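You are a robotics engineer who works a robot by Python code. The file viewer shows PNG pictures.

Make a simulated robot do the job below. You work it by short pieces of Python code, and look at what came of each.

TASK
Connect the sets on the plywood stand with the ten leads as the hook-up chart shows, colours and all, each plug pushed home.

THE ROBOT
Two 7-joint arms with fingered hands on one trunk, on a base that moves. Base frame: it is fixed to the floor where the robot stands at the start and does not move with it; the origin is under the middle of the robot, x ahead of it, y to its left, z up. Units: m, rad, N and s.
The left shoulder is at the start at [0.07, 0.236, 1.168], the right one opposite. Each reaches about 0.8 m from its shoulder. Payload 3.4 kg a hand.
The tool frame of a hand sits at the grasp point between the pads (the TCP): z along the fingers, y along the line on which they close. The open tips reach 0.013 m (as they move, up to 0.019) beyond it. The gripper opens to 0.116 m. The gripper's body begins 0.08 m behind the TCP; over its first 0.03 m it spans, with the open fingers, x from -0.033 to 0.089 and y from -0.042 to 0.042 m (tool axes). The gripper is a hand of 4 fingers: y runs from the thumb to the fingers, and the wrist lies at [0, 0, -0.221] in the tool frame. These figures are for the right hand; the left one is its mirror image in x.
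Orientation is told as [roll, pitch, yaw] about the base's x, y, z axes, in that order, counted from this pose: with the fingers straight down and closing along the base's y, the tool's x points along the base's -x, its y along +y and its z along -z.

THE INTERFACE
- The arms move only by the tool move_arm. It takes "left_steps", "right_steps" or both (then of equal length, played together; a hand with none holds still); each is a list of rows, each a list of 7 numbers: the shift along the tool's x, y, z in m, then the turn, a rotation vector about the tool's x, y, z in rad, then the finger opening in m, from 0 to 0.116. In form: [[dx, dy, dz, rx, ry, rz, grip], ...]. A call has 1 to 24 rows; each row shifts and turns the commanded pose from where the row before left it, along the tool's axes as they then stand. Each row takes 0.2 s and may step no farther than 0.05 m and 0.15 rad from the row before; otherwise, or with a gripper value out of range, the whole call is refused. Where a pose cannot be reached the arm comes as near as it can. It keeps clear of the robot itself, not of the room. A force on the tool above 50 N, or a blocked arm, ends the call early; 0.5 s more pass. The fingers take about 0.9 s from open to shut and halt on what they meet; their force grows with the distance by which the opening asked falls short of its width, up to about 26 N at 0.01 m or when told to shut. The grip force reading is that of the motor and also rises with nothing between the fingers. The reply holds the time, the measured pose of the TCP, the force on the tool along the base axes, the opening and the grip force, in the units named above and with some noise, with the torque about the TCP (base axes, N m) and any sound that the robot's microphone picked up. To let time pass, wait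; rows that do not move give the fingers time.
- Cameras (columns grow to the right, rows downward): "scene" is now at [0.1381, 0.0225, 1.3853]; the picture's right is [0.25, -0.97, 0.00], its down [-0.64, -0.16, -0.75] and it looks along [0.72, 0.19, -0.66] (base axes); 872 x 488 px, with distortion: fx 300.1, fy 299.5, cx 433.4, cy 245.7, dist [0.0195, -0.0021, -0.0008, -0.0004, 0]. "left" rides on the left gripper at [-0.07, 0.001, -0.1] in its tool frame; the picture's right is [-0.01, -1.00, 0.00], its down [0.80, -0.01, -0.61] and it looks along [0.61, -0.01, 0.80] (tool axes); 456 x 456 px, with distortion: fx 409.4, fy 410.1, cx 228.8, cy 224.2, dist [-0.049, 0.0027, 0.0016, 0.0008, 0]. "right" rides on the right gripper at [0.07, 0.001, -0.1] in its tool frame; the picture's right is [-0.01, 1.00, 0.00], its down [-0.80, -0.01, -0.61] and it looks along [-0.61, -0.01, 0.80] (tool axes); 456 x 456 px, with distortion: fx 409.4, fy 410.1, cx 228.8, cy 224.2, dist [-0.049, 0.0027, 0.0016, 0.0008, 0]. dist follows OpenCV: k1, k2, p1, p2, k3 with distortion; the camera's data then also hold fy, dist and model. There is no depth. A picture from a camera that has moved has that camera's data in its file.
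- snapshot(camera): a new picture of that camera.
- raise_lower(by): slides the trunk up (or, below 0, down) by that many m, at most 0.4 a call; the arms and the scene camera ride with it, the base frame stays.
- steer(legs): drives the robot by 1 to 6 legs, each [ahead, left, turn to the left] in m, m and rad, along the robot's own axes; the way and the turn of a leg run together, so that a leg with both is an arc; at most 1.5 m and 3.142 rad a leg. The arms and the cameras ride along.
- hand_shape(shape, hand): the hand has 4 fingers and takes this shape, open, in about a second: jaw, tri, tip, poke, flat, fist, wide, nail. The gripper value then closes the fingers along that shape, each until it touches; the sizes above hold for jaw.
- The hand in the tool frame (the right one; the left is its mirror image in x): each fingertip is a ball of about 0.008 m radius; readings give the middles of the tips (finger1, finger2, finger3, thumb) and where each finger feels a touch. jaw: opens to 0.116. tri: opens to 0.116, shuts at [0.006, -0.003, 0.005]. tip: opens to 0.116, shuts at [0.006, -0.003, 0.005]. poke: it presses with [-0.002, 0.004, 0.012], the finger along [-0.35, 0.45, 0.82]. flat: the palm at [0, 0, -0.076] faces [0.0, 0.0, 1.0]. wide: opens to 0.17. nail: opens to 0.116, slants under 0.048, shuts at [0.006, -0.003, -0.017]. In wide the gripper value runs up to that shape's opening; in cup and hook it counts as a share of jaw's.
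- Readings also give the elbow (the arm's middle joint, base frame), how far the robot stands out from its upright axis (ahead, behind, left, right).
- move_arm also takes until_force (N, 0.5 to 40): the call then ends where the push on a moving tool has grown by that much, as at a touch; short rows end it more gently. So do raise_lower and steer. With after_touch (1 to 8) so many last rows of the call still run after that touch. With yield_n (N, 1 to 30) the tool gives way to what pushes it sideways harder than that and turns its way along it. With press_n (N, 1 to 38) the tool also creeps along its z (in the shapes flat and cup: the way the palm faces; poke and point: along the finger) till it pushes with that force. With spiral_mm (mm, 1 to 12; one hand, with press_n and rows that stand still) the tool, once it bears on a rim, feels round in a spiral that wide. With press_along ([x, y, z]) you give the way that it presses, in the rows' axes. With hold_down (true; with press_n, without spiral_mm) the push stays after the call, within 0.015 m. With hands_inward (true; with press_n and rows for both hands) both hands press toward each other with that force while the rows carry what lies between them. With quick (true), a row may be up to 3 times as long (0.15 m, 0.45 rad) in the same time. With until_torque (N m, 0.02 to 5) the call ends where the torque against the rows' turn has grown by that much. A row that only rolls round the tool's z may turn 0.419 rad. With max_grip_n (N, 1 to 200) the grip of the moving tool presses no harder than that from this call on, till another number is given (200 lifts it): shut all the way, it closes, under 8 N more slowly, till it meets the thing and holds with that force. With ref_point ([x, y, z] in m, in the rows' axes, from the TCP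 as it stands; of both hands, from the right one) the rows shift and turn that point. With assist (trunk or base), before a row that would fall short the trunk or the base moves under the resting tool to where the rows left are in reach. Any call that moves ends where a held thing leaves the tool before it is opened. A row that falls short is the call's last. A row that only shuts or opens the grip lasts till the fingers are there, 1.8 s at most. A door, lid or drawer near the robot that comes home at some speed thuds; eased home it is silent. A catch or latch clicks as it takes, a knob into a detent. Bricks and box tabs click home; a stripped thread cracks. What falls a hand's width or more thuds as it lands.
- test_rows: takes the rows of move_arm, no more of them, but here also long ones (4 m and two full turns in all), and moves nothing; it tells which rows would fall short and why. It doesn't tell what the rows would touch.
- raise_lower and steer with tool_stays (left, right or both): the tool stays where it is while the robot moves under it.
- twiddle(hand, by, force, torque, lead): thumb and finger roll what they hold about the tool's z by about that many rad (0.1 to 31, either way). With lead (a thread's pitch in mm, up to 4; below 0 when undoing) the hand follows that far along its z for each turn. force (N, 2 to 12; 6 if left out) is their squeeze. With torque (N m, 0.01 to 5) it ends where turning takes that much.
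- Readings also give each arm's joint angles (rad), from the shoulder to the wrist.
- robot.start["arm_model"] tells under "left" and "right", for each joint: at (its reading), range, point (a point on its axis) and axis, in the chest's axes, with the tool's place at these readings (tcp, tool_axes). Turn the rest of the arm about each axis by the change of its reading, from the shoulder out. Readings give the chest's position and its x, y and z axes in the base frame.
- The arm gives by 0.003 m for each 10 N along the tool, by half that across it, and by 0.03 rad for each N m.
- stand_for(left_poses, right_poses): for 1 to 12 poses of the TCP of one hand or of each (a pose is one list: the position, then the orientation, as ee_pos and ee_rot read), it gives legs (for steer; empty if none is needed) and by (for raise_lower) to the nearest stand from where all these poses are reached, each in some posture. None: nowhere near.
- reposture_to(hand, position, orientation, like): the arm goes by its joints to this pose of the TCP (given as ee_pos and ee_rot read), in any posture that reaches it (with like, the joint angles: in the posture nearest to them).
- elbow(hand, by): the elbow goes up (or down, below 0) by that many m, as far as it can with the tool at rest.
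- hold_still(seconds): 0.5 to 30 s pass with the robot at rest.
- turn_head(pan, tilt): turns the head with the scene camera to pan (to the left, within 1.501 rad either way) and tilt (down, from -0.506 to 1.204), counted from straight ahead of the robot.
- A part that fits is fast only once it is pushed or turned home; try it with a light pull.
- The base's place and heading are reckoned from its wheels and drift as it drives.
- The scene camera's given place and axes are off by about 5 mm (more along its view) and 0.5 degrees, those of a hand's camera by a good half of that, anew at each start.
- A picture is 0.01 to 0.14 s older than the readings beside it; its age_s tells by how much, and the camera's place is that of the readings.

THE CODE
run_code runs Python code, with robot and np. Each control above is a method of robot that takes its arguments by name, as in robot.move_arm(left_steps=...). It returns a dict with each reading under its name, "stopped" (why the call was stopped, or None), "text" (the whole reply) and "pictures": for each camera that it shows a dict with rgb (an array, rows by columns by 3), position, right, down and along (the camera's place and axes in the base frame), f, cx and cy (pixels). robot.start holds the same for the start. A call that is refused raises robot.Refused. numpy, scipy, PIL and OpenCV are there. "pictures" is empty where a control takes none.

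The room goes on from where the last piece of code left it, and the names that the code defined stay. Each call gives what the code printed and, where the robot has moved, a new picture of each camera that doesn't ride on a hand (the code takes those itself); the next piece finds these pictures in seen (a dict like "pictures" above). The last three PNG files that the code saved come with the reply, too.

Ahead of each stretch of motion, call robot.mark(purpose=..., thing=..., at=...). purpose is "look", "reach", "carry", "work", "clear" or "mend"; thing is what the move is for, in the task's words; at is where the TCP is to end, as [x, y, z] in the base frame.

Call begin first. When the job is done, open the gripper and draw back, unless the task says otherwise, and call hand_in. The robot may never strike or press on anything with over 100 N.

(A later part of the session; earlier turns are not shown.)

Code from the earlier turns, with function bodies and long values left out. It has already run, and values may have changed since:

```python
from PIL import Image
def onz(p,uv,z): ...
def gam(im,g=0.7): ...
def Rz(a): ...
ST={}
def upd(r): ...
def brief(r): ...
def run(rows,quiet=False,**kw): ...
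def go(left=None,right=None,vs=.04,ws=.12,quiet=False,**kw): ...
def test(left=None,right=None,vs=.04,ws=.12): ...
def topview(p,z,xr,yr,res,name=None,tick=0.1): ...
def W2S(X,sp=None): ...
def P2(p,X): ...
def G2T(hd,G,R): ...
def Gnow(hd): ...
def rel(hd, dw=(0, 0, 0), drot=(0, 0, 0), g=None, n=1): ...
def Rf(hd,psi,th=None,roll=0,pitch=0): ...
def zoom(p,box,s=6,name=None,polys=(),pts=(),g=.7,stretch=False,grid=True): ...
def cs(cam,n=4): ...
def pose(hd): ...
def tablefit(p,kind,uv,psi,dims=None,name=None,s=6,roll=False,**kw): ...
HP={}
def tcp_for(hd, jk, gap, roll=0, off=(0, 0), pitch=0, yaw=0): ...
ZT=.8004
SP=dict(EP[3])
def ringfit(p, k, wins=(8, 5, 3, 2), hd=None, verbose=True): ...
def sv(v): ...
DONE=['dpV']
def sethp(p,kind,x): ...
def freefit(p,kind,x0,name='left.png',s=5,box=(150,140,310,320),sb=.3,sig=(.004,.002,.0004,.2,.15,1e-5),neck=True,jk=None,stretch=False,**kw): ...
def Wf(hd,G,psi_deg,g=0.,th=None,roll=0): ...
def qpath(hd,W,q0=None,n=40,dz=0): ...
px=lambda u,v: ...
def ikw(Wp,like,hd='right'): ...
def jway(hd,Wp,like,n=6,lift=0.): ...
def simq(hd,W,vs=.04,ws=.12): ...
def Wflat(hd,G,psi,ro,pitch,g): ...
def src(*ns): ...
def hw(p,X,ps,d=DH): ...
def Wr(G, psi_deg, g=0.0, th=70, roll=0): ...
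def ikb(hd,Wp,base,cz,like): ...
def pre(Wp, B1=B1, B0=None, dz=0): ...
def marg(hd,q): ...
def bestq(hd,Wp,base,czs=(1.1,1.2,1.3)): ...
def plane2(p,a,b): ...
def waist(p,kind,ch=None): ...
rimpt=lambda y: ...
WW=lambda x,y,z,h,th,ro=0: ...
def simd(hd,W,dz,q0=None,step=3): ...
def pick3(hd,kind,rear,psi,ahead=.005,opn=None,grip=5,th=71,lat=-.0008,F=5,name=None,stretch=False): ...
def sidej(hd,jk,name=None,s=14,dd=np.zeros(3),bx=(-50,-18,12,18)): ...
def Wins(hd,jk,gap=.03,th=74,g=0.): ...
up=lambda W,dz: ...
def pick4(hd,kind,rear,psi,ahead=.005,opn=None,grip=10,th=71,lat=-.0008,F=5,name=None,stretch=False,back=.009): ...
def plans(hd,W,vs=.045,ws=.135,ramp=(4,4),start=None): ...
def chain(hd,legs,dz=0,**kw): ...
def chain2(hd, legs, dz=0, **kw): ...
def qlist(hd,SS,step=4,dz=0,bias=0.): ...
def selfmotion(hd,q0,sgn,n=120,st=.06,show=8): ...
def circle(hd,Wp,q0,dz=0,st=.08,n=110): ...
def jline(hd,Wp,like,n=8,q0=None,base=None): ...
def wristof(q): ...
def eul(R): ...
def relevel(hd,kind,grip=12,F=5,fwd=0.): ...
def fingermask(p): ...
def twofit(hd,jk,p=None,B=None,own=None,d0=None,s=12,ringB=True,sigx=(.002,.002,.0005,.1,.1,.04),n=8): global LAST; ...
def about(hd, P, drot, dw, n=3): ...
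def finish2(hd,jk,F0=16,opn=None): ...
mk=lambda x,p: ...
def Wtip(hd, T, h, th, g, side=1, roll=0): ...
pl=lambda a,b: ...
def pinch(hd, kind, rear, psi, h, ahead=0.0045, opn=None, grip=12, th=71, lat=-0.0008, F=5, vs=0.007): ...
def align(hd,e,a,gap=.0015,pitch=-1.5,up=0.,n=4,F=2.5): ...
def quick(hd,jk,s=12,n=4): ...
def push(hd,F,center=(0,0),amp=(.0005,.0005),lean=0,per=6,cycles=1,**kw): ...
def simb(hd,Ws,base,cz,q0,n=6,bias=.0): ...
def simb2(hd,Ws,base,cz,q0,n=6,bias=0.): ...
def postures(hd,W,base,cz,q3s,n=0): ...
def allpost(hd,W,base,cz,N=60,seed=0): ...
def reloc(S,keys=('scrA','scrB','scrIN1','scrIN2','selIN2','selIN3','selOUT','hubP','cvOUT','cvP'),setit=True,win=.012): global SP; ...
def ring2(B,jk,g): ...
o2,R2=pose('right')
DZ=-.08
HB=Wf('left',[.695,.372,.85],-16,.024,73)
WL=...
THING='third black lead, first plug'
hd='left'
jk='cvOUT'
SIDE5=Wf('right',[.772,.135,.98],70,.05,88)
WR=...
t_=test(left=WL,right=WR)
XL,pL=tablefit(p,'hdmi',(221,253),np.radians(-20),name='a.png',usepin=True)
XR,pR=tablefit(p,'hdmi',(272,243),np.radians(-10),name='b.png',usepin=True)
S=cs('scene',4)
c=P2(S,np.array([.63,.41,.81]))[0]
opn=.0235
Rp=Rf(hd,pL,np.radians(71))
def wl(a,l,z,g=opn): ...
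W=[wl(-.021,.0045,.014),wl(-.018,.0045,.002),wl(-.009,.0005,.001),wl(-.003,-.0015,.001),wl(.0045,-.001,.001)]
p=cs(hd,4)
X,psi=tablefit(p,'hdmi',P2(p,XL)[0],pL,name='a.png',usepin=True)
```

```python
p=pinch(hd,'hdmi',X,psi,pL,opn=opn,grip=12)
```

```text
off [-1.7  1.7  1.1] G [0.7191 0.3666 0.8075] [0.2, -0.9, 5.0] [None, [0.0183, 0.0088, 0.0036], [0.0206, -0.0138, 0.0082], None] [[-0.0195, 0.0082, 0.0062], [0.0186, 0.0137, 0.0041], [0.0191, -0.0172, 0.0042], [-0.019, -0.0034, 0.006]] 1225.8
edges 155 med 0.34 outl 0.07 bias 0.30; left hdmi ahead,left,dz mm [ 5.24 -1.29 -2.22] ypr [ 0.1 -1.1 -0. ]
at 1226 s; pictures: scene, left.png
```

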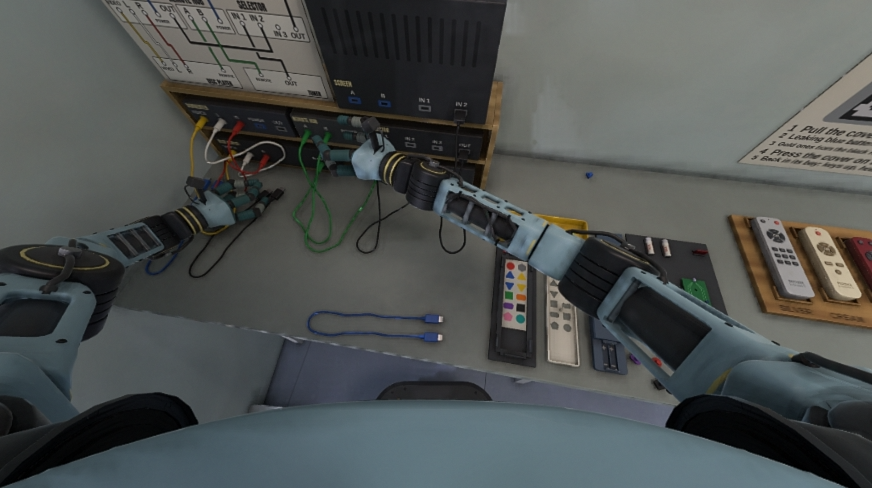

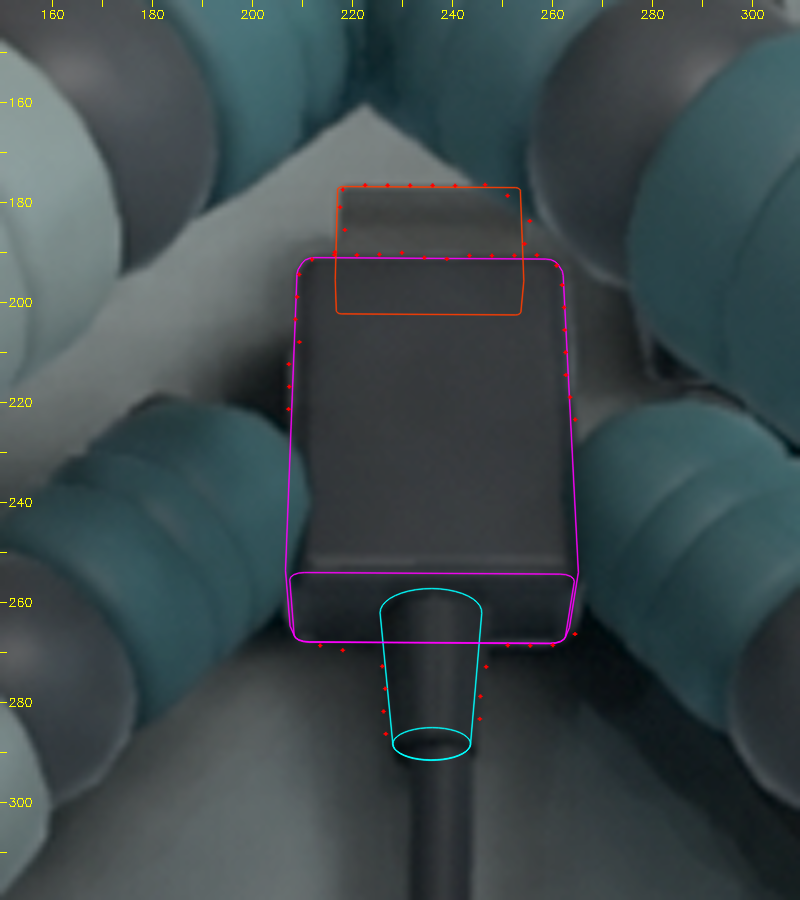

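```python
Pt=tcp_for(hd,jk,.006,off=(0,.009),pitch=np.radians(1.5))
WL=[WW(.717,.367,.83,-21,73),WW(.715,.35,.89,-14,80),WW(.745,.315,.942,-2,76),(Pt[0],Pt[1],0.)]
t_=test(left=WL)
if 'every row' in t_['text']:
    robot.mark(purpose='carry',thing='third black lead, first plug to converter OUT',at=Pt[0].tolist())
    rows,_=plans(hd,WL,vs=.03,ws=.1,ramp=(4,4));r=run({hd:rows},max_grip_n=23)
    p=cs(hd,3);x=freefit(p,'hdmi',HP[hd]['f'],name='left.png',jk=jk,usepin=True,stretch=True)
    B=cs('right',8);Image.fromarray(gam(B['rgb'].astype(float),.7)).resize((912,912)).save('right.png')
```

```text
7 rows: every row is in reach
left fingertips at the last pose, as now bent (base frame): [[0.812, 0.317, 0.981], [0.796, 0.322, 0.946], [0.798, 0.291, 0.946], [0.811, 0.307, 0.981]]
t=1229.5 stopped=None
 l p=[0.8013, 0.3087, 0.9639] e=[0.008, -1.209, 0.066] F=[-0.4, 0.3, -1.2] gap=0.0001 gf=22.7 elb=[0.3275, 0.3128, 1.1958] q=[1.47, 1.15, -1.99, 1.56, -0.56, -0.28, -2.51]
 r p=[0.7713, 0.1314, 1.0005] e=[0.142, 1.539, -1.78] F=[-0.1, -0.3, -0.3] gap=0.0493 gf=0.0 elb=[0.5684, -0.3551, 1.0387] q=[0.81, 0.07, -1.17, 1.2, -0.24, 0.0, 2.57]
  >> left_touch: [-, [0.0194, 0.0092, 0.0039], [0.019, -0.0111, 0.0041], -] | left joints allow a turn about the tool's z of: [1.047, -6.283]
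neck 0.875 -0.181; edges 142 med 0.29 outl 0.10 bias -0.07; left hdmi ahead,left,dz mm [ 5.46 -0.75 -2.42] ypr [-0.6 -6.2 -0. ]
at 1231 s; pictures: scene, left.png, right.png
```

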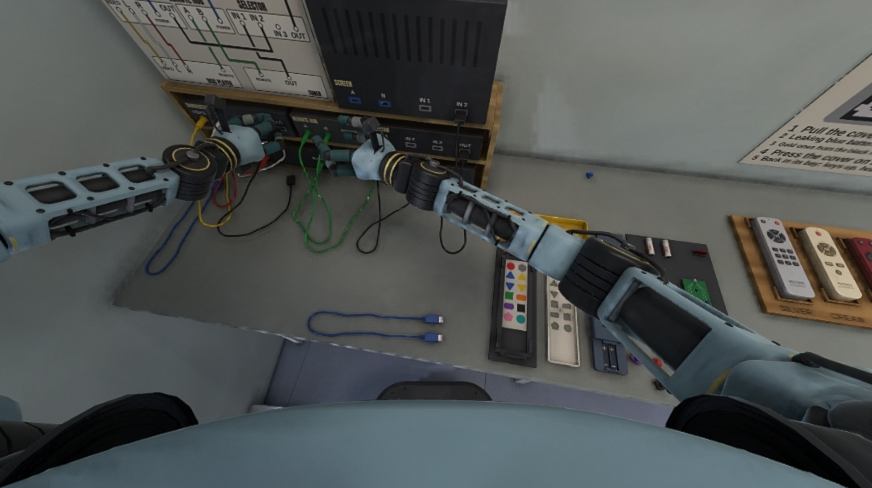

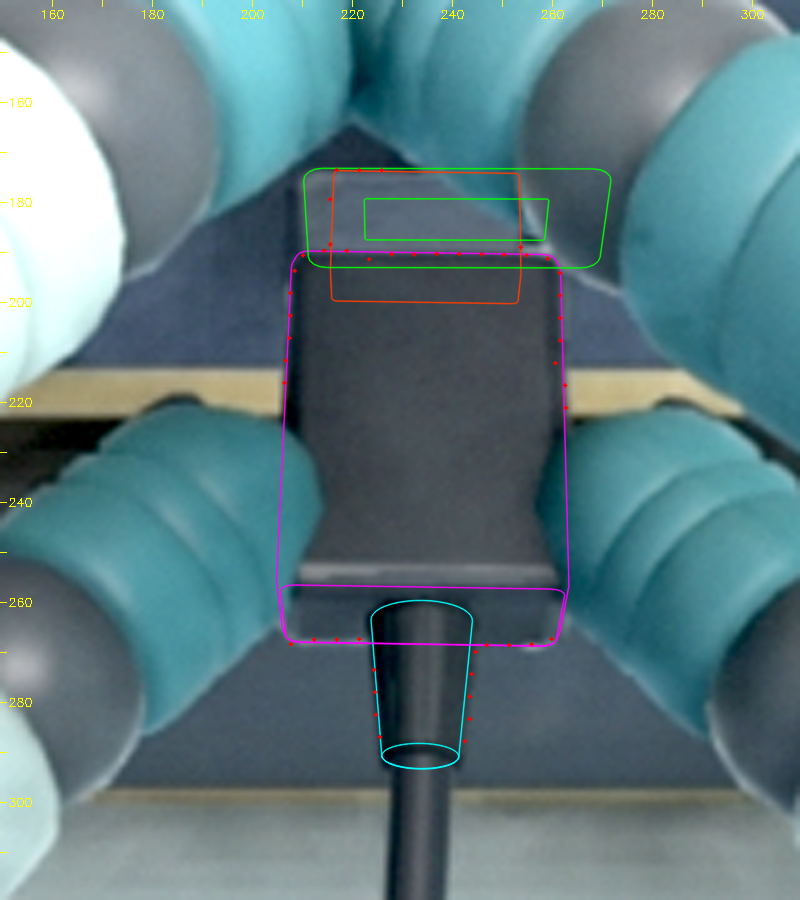

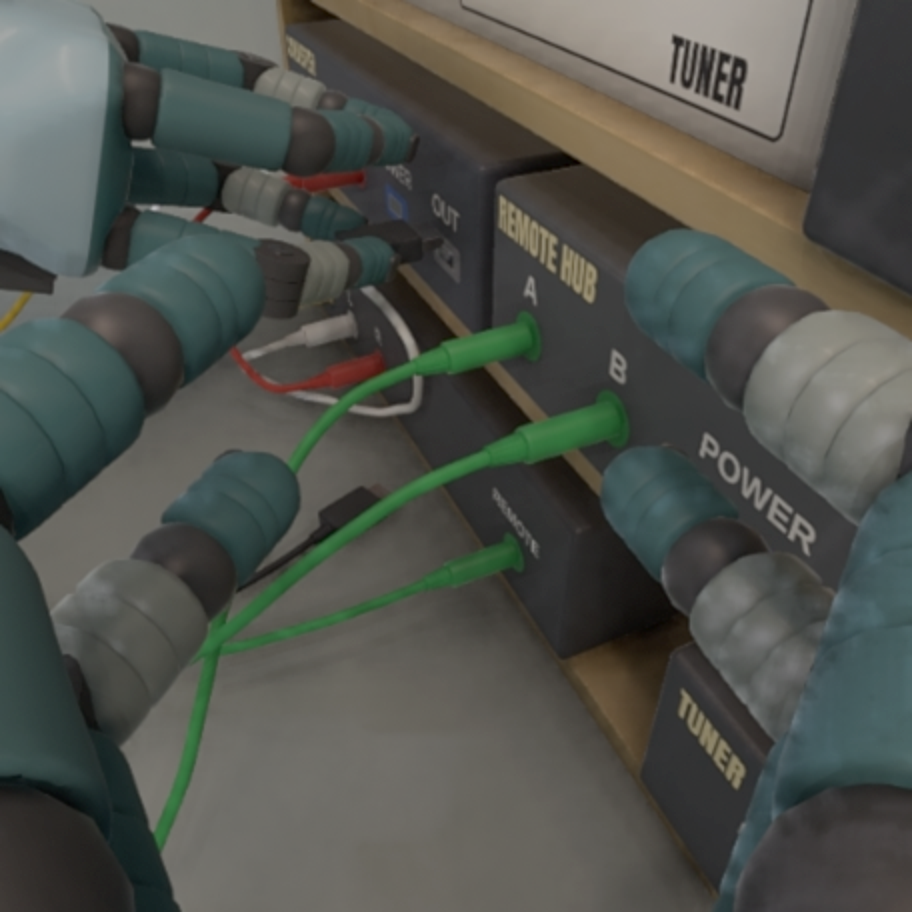

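```python
sethp(p,'hdmi',x)
rb=ring2(B,jk,ringfit(B,jk,wins=(5,3,2),verbose=False))
e,a,dl=twofit(hd,jk,p,B,own=(0,np.nan),d0=(0,0,0),ringB=rb,sigx=(.002,.002,.0005,.1,.1,.005))
```

```text
edges 169 med 0.22 outl 0.06 bias 0.20; nB 46 ringB [-2.362  -1.9826] ring own [ 0. nan] 
 in hand [ 5.03 -0.77 -2.48] [-0.5 -2.7 -0. ] delta [ 0.04 -0.01 -0.31] 
 TIP-JACK (in,left,up) [-3.78  2.52  7.13] ypr [-0.7 -0.   0.2]
at 1231 s; pictures: right.png, left.png
```

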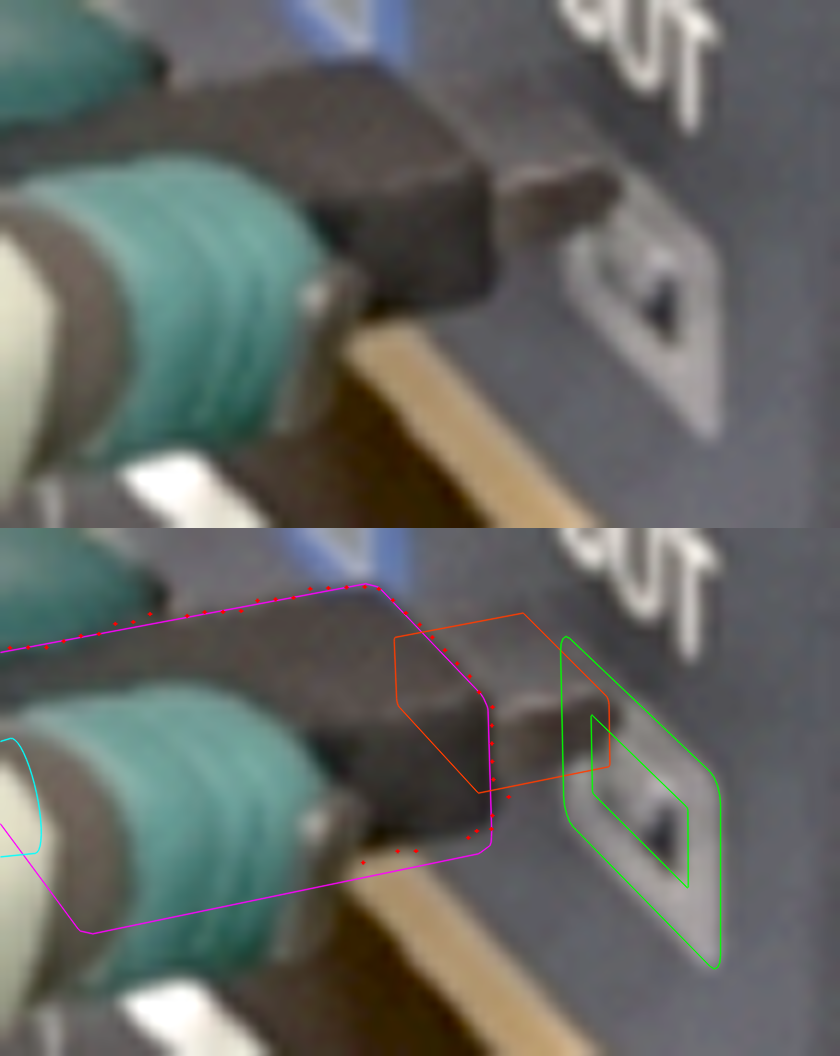

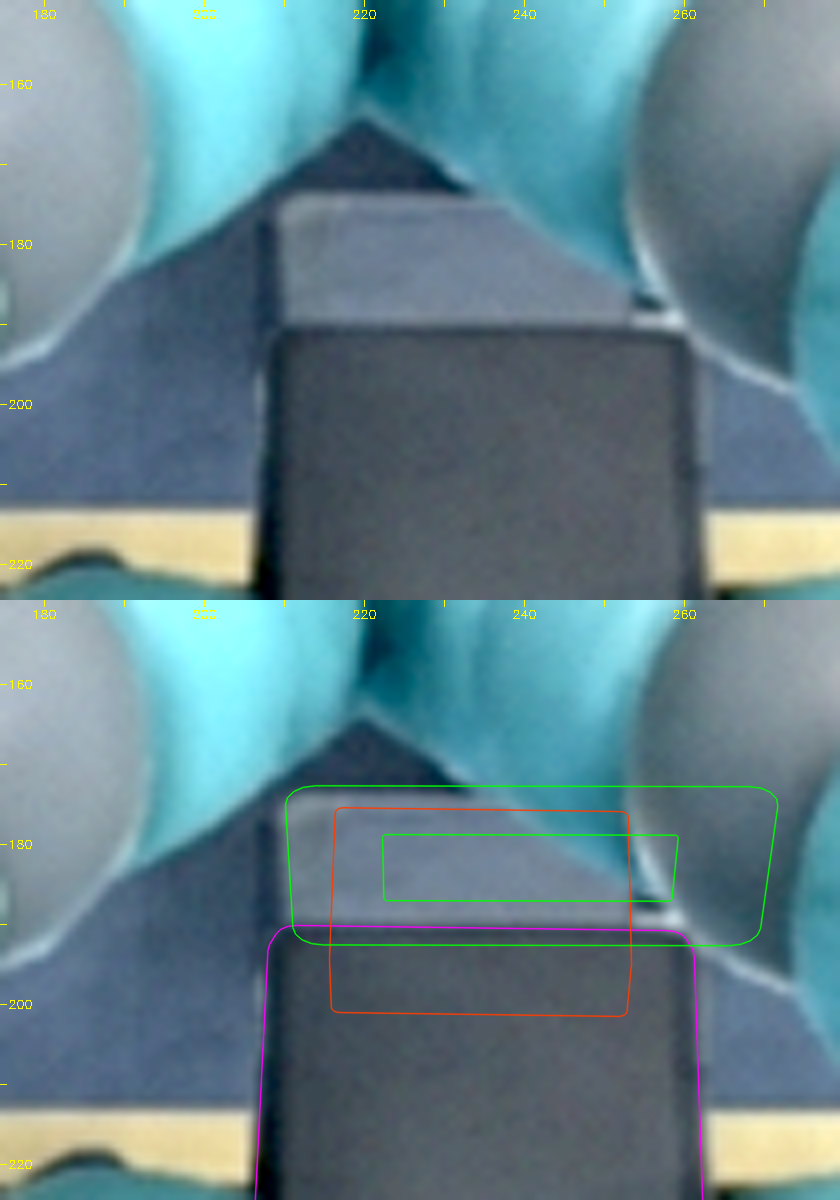

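```python
robot.mark(purpose='work',thing='third black lead, first plug into converter OUT',at=tcp_for(hd,jk,-.0085)[0].tolist())
e=np.array([-.0034,.0021,.0074]);a=np.radians([-.7,-1.,.2])
r=align(hd,e,a,gap=.0016,pitch=-1.)
p=cs(hd,3);B=cs('right',8);rb=ring2(B,jk,rb)
e,a,dl=twofit(hd,jk,p,B,own=(-1.,np.nan),d0=dl,ringB=rb,sigx=(.002,.002,.0005,.1,.1,.005))
```

```text
1232.6 [0.0, 0.2, 0.6] []
edges 159 med 0.24 outl 0.06 bias 0.38; nB 40 ringB [-2.5757 -2.073 ] ring own [-1. nan] 
 in hand [ 4.93 -0.78 -2.47] [-0.5 -2.2 -0. ] delta [ 0.52 -0.37  1.41] 
 TIP-JACK (in,left,up) [-2.81 -1.25  0.17] ypr [-0.3  0.4  0.2]
at 1233 s; pictures: scene, right.png, left.png
```

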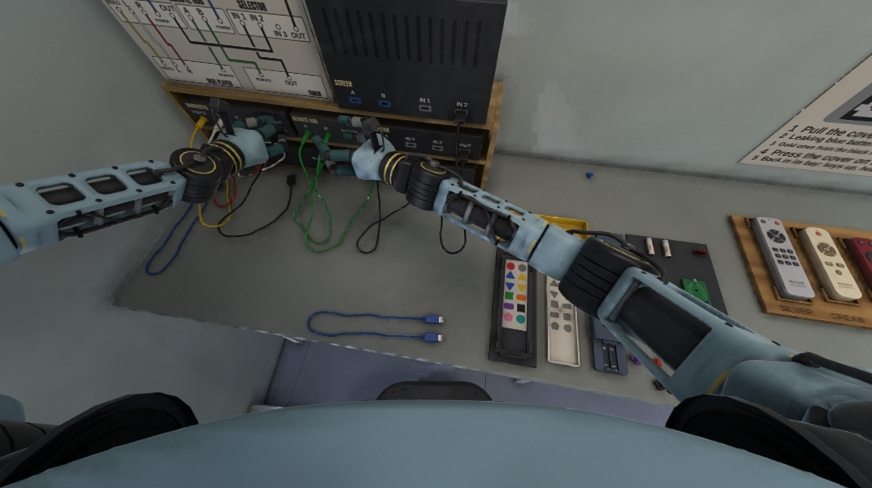

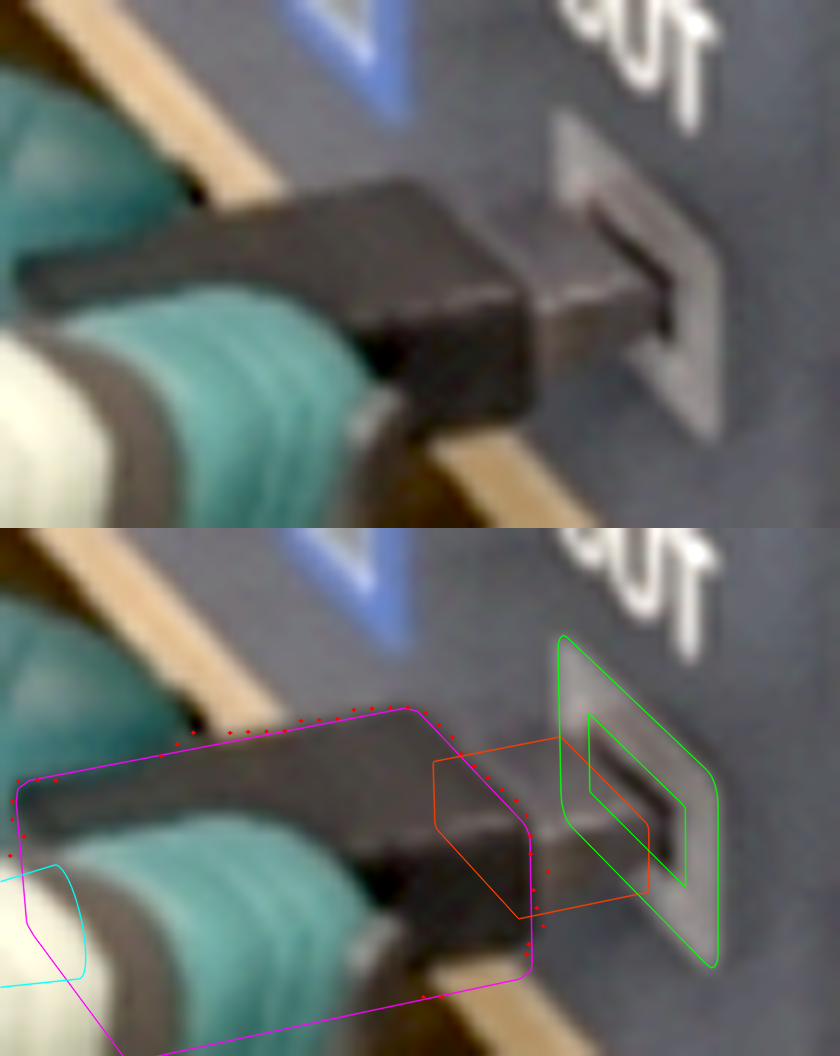

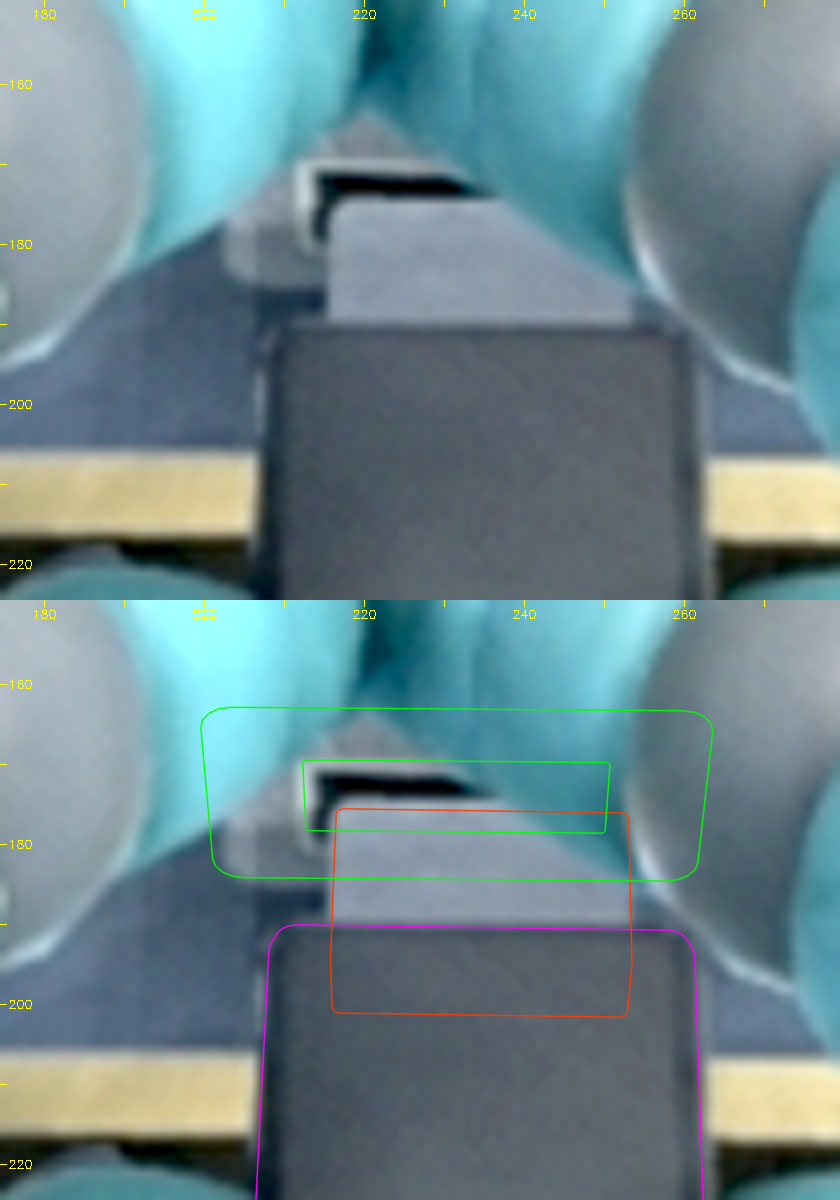

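```python
r=run({hd:rel(hd,sv([.0021,.00065,-.0004]),n=2)},until_force=2.5,quiet=True);print(r['t'],r[hd+'_wrist_force'])
r=push(hd,3.5,amp=(.0006,.0006),per=8)
p,B=quick(hd,jk)
```

```text
1233.5 [0.5, -0.1, -0.5]
1235.7 F [-2.9  1.4  0.5] dG [2.2 0.8 0.4] None [None, [0.0189, 0.0093, 0.0041], [0.0194, -0.0114, 0.0038], None] []
at 1236 s; pictures: scene, a.png
```

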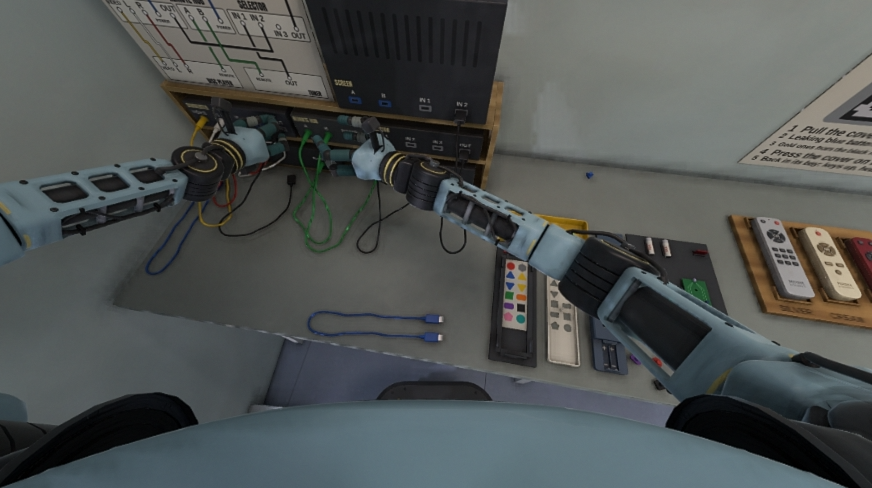

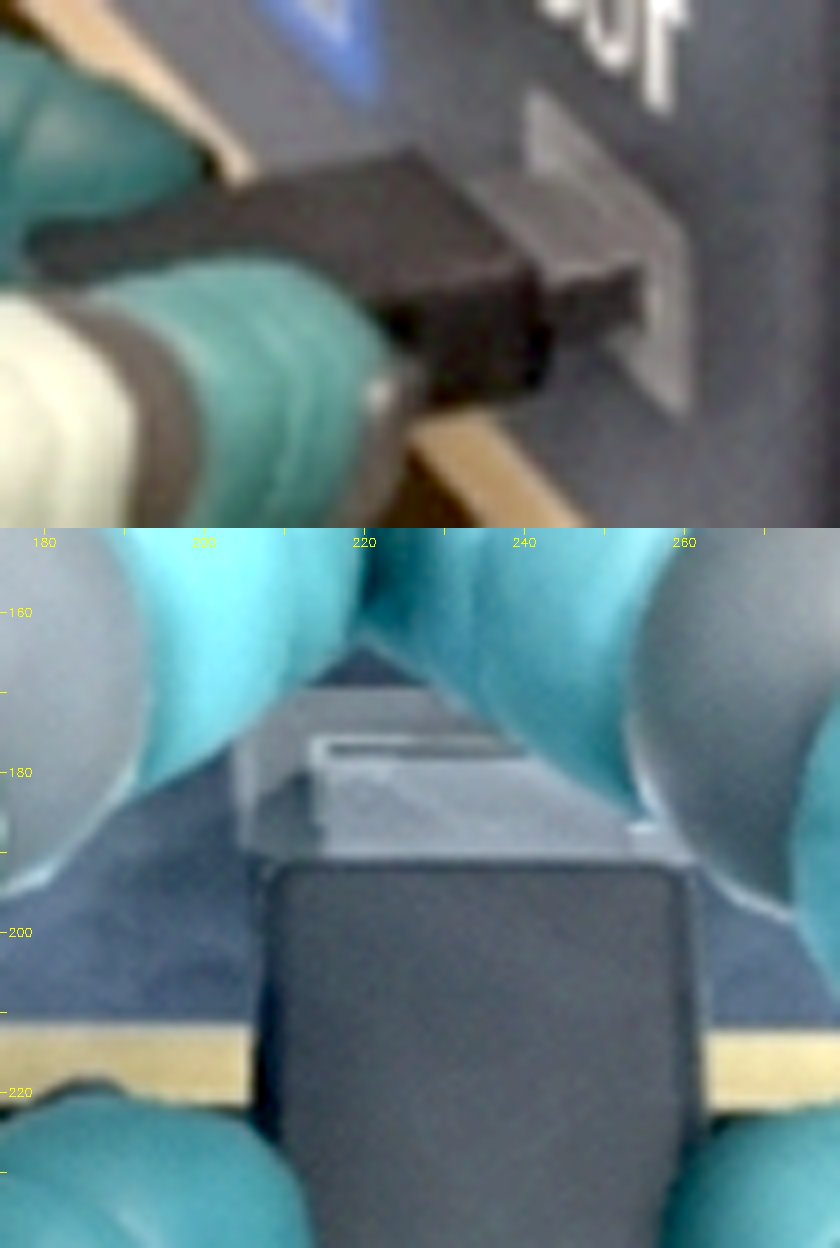

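```python
G0=W2S(Gnow(hd))
r=push(hd,8,center=(.0004,-.0005))
if (W2S(Gnow(hd))-G0)[0]>.0017:
    f=Rz(-SP['yaw'])@r[hd+'_wrist_force']
    r=push(hd,11,lean=8,center=(np.clip(f[1]*.0003,-.0005,.0005),np.clip(f[2]*.0003,-.0005,.0005)))
    if not r.get('heard'): r=push(hd,17,lean=4,max_grip_n=200)
p,B=quick(hd,jk)
```

```text
1237.3 F [-5.9 -1.   0.9] dG [ 1.  -1.  -0.4] None [None, [0.0186, 0.0091, 0.004], [0.0194, -0.0109, 0.0041], None] []
at 1237 s; pictures: scene, a.png
```

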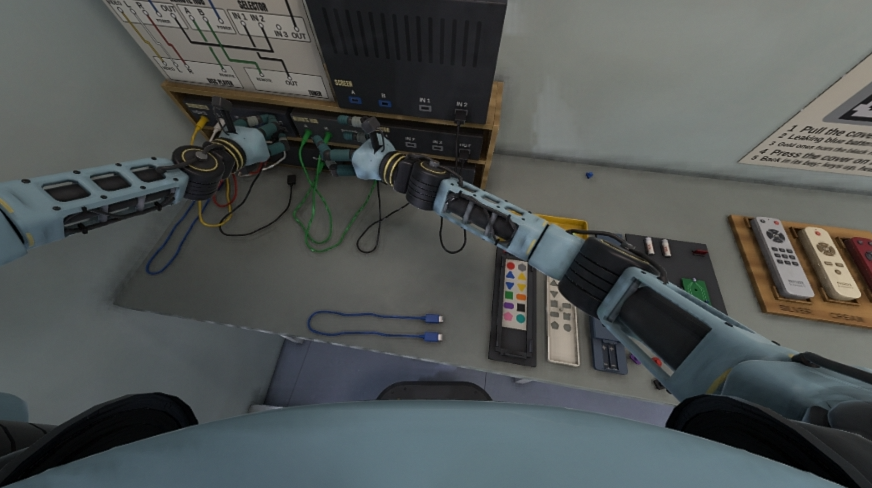

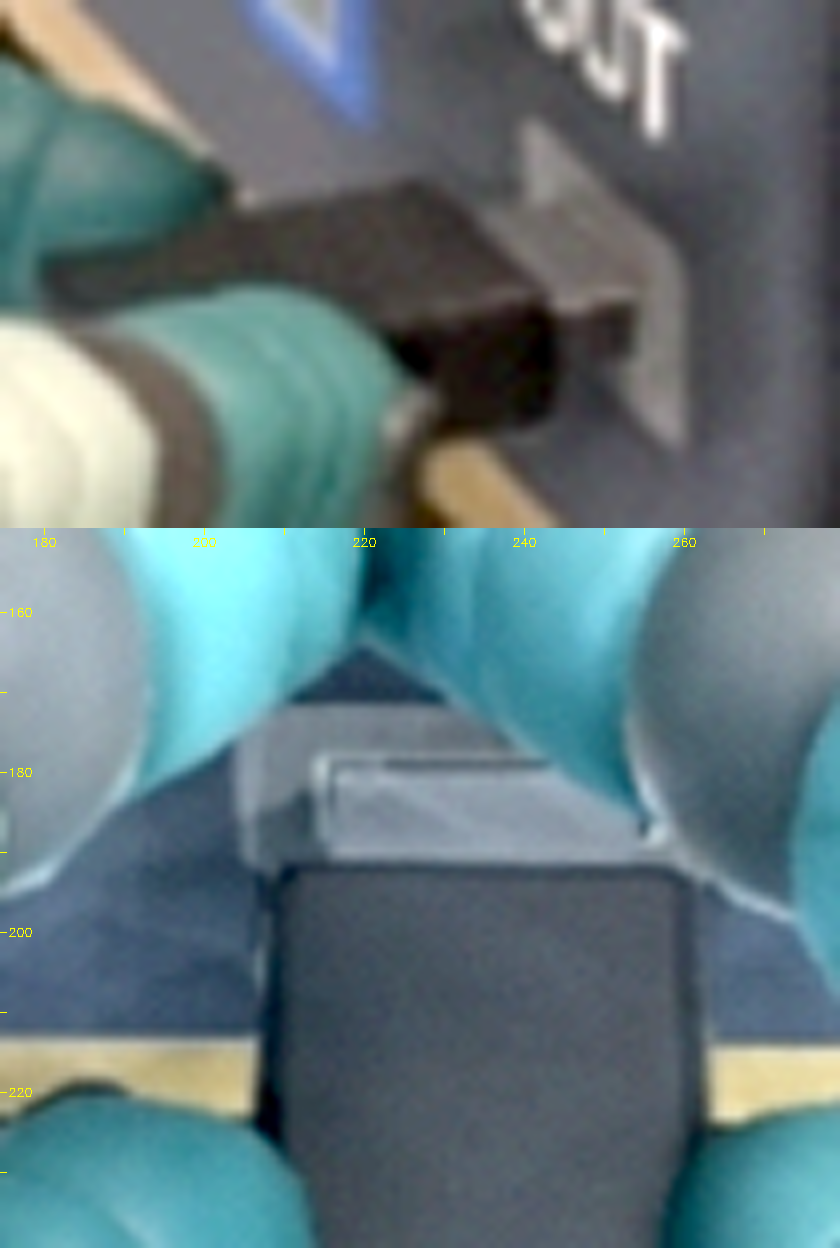

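```python
r=push(hd,11,lean=8,center=(-.0002,.0002))
if not r.get('heard'): r=push(hd,17,lean=4,max_grip_n=200)
p,B=quick(hd,jk)
```

```text
1239.1 F [-11.2  -1.7   0.2] dG [ 2.2  1.7 -0.6] None [None, [0.0188, 0.0092, 0.0027], [0.0192, -0.0115, 0.0036], None] []
1240.9 F [-15.5  -1.5  -0.7] dG [ 5.4 -1.6  0.1] snap [None, [0.0186, 0.008, 0.0033], [0.0197, -0.011, 0.0042], None] []
at 1241 s; pictures: scene, a.png
```

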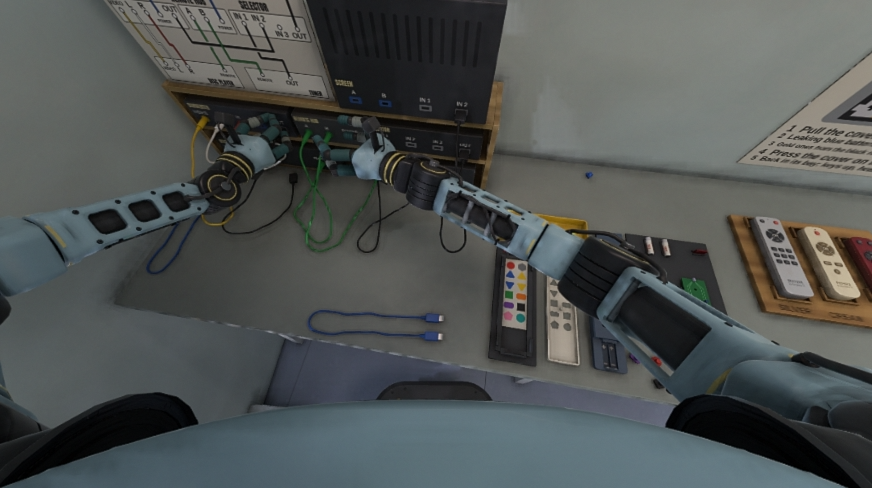

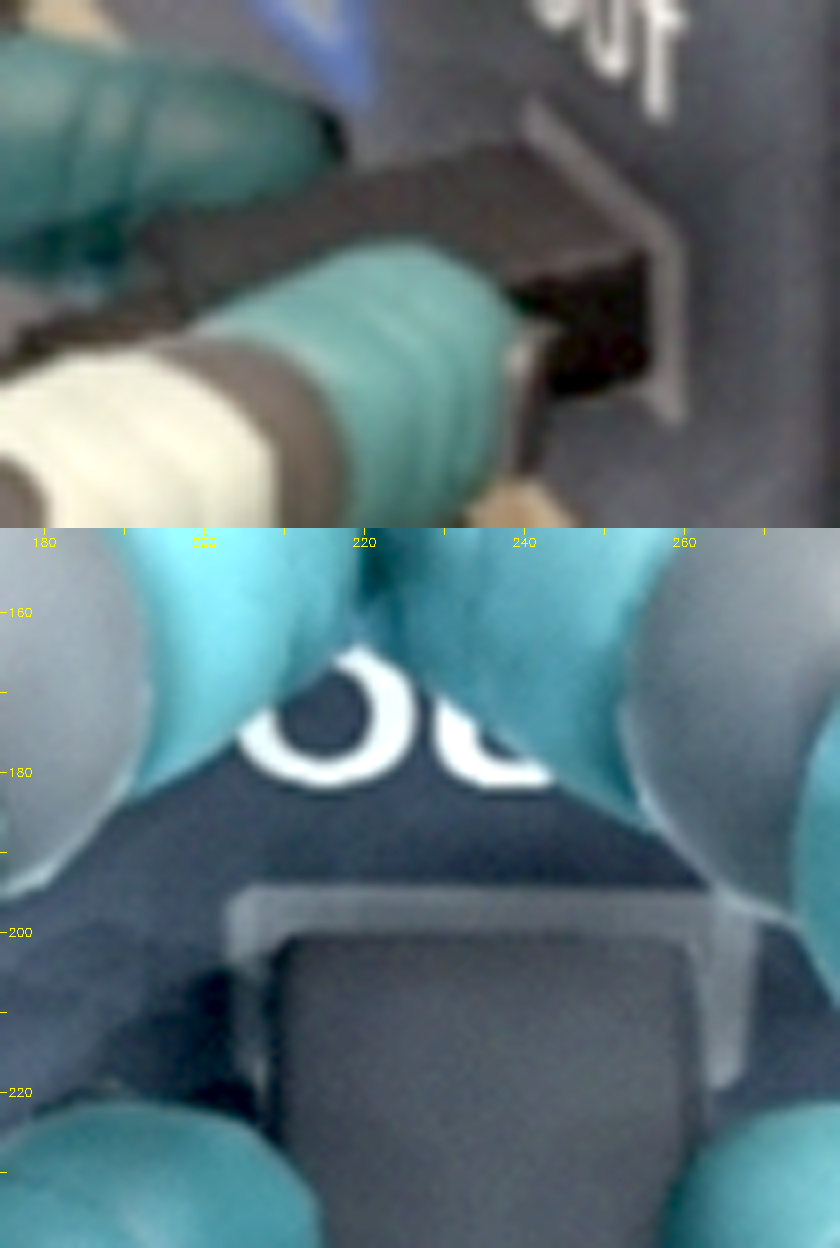

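```python
p=finish2(hd,jk,17);DONE.append(jk);HP.pop(hd);brief(ST)
S=cs('scene',4);topview(S,ZT,(.5,.92),(.05,.6),.0005,'a.png')
B=cs('right',6);Image.fromarray(gam(B['rgb'].astype(float),.7)).resize((912,912)).save('right.png')
```

```text
pull (in,left,up) N [1.1 0.2 0.2] None
pull (in,left,up) N [ 4.5 -0.6 -1.8] None
None 1245.6
t=1245.6 stopped=None
 l p=[0.8091, 0.3059, 0.9569] e=[0.004, -1.417, 0.081] F=[0.3, 0.5, 0.5] gap=0.0271 gf=0.2 elb=[0.3317, 0.2991, 1.1562] q=[1.15, 1.1, -1.73, 1.46, -1.12, -0.46, -2.09]
 r p=[0.7704, 0.1323, 0.9987] e=[0.138, 1.538, -1.784] F=[-0.4, -0.6, -0.6] gap=0.0493 gf=0.0 elb=[0.5709, -0.3559, 1.0393] q=[0.81, 0.07, -1.17, 1.19, -0.24, 0.0, 2.57]
  >> left_mean force: [0.92, -0.13, -0.61] | right_mean force: [0.17, 0.35, -0.26] | left joints allow a turn about the tool's z of: [1.047, -6.283]
at 1246 s; pictures: scene, left.png, a.png, right.png
```

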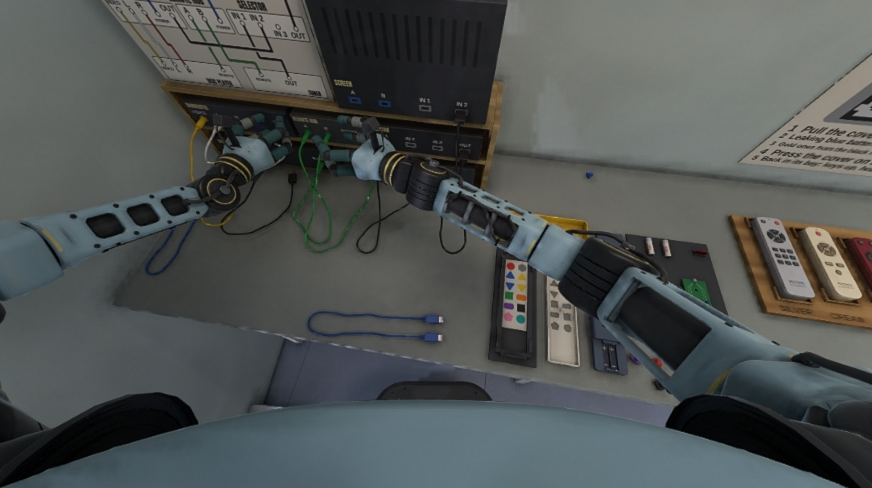

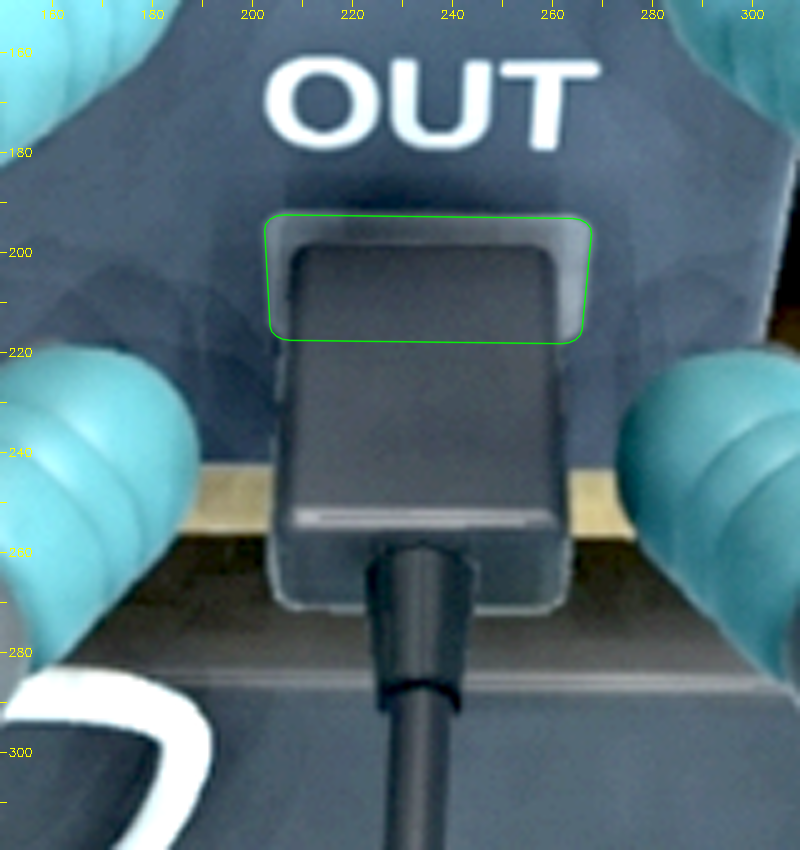

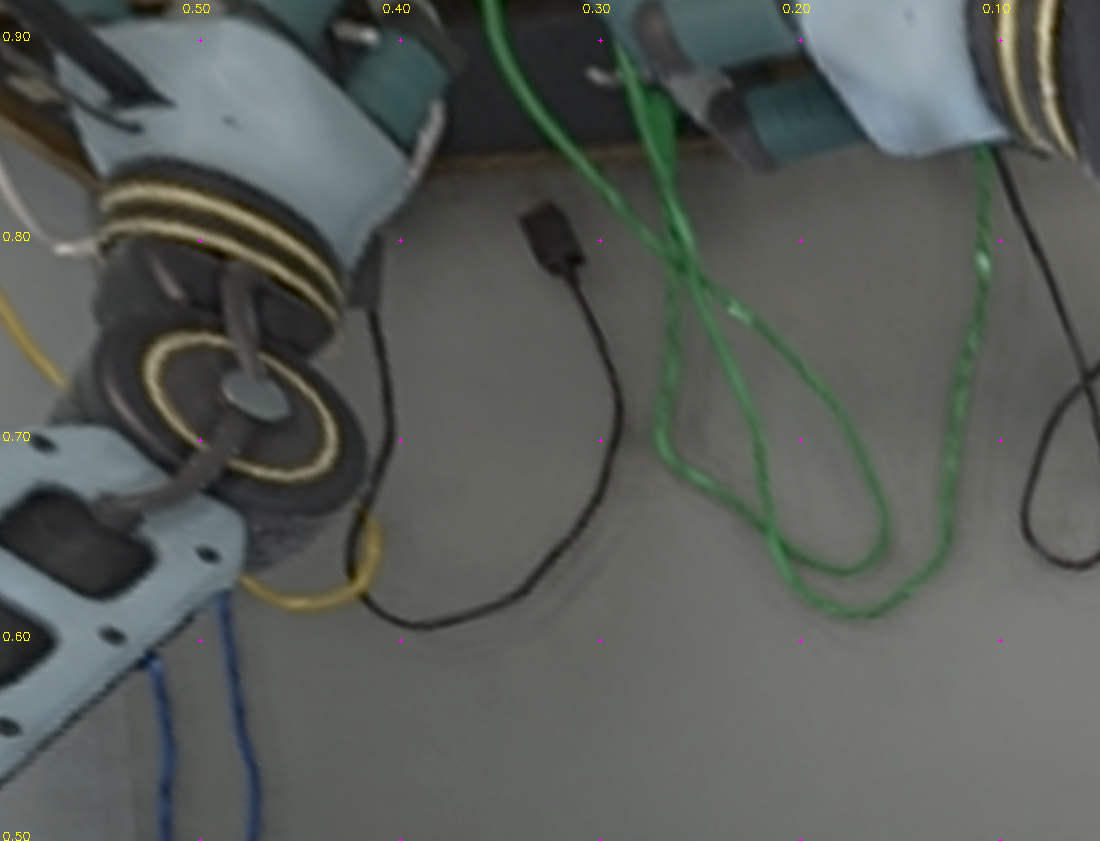

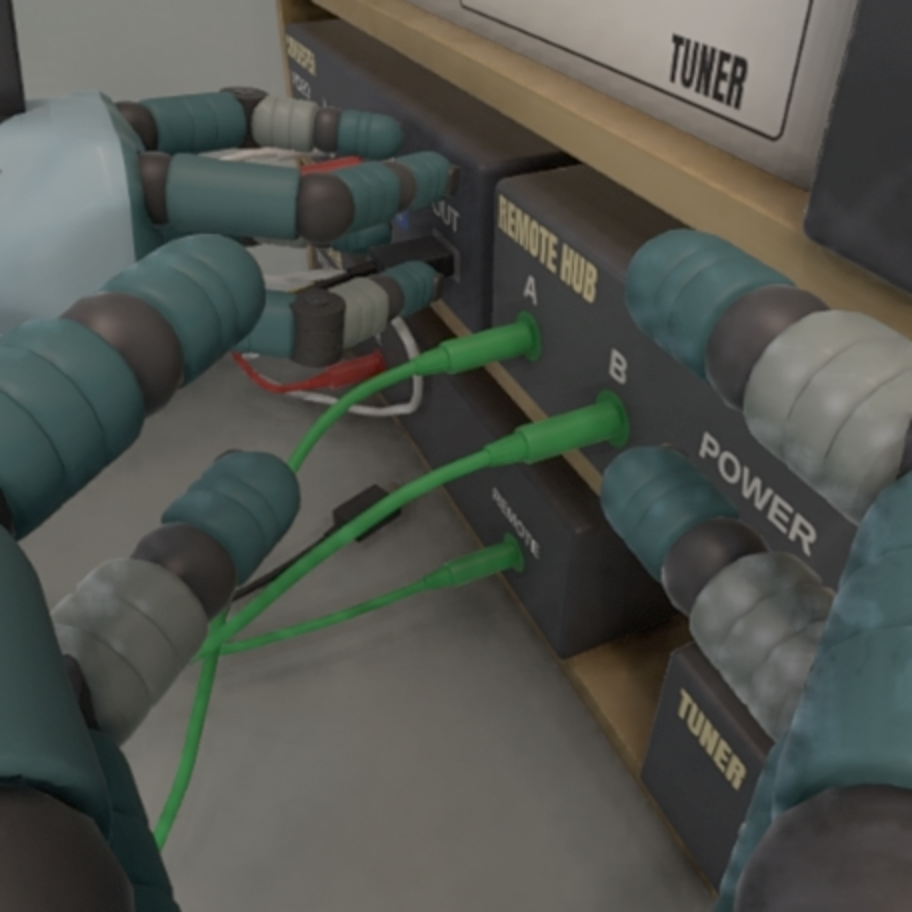

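```python
c=P2(S,np.array([.80,.322,.805]))[0];zoom(S,(c[0]-25,c[1]-22,c[0]+25,c[1]+22),16,'s.png',stretch=True)
c=P2(B,np.array([.80,.322,.805]))[0];zoom(B,(c[0]-50,c[1]-40,c[0]+50,c[1]+40),9,'a.png',stretch=True)
o,R=pose('left');o2,R2=pose('right')
HB=Wf('left',[.768,.306,.838],24,.025,73)
WL=[(o+sv([-.03,0,.008]),R,.027),Wf('left',[.735,.283,.96],12,.025,80),Wf('left',[.712,.272,.915],20,.025,77),Wf('left',[.728,.285,.865],23,.025,74),HB]
SIDE3=Wf('right',[.795,-.175,.975],80,.05,92)
WR=[Wf('right',[.75,.09,1.0],70,.05,88),Wf('right',[.70,-.02,1.04],71,.05,90),Wf('right',[.69,-.14,1.05],74,.05,92),Wf('right',[.755,-.20,1.01],78,.05,92),SIDE3]
t_=test(left=WL,right=WR)
WL2=WL+[Wf('left',[.789,.317,.809],26,.02,71),Wf('left',[.72,.285,.87],22,0,76),Wf('left',[.685,.23,.965],10,0,82),Wf('left',[.73,.06,.975],4,0,78),Wins('left','selIN2',.035,66),Wins('left','selIN2',.022,84)]
t_=test(left=WL2,right=WR+[WR[-1]]*6);qpath('left',WL2)
```

```text
13 rows: every row is in reach
left fingertips at the last pose, as now bent (base frame): [[0.767, 0.331, 0.874], [0.756, 0.327, 0.838], [0.774, 0.287, 0.838], [0.785, 0.292, 0.874]]
right fingertips at the last pose, as now bent (base frame): [[0.827, -0.181, 1.012], [0.828, -0.18, 0.974], [0.762, -0.169, 0.974], [0.762, -0.17, 1.012]]
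30 rows: every row is in reach
left fingertips at the last pose, as now bent (base frame): [[0.835, 0.026, 0.978], [0.83, 0.027, 0.94], [0.833, -0.017, 0.94], [0.838, -0.017, 0.978]]
right fingertips at the last pose, as now bent (base frame): [[0.827, -0.181, 1.012], [0.828, -0.18, 0.974], [0.762, -0.169, 0.974], [0.762, -0.17, 1.012]]
[0.81 0.31 0.96] [ 1.15  1.08 -1.72  1.43 -1.13 -0.46 -2.07] 0.0001 [0.33 0.3  1.15]
[0.71 0.27 0.94] [ 1.1   1.26 -1.82  1.92 -0.62 -0.9  -2.57] 0.0001 [0.29 0.31 1.16]
[0.79 0.32 0.83] [ 1.02  0.81 -1.81  1.22 -0.53 -0.74 -2.42] 0.0001 [0.38 0.26 1.11]
[0.7  0.27 0.94] [ 1.08  1.29 -1.84  1.95 -0.72 -0.9  -2.51] 0.0000 [0.28 0.31 1.17]
[0.7  0.15 0.99] [ 1.13  1.27 -1.83  2.23 -0.64 -0.97 -2.75] 0.0000 [0.28 0.31 1.17]
[0.78 0.02 0.98] [ 1.2   0.75 -1.75  2.   -0.22 -1.12 -2.99] 0.0001 [0.41 0.25 1.14]
[0.83 0.   0.96] [ 1.17  0.52 -1.8   1.67 -0.44 -1.08 -2.8 ] 0.0000 [0.45 0.21 1.12]
[0.83 0.   0.96] [ 1.14  0.51 -1.81  1.64 -0.52 -1.1  -2.75] 0.0000 [0.45 0.21 1.11]
at 1246 s; pictures: scene, s.png, a.png
```

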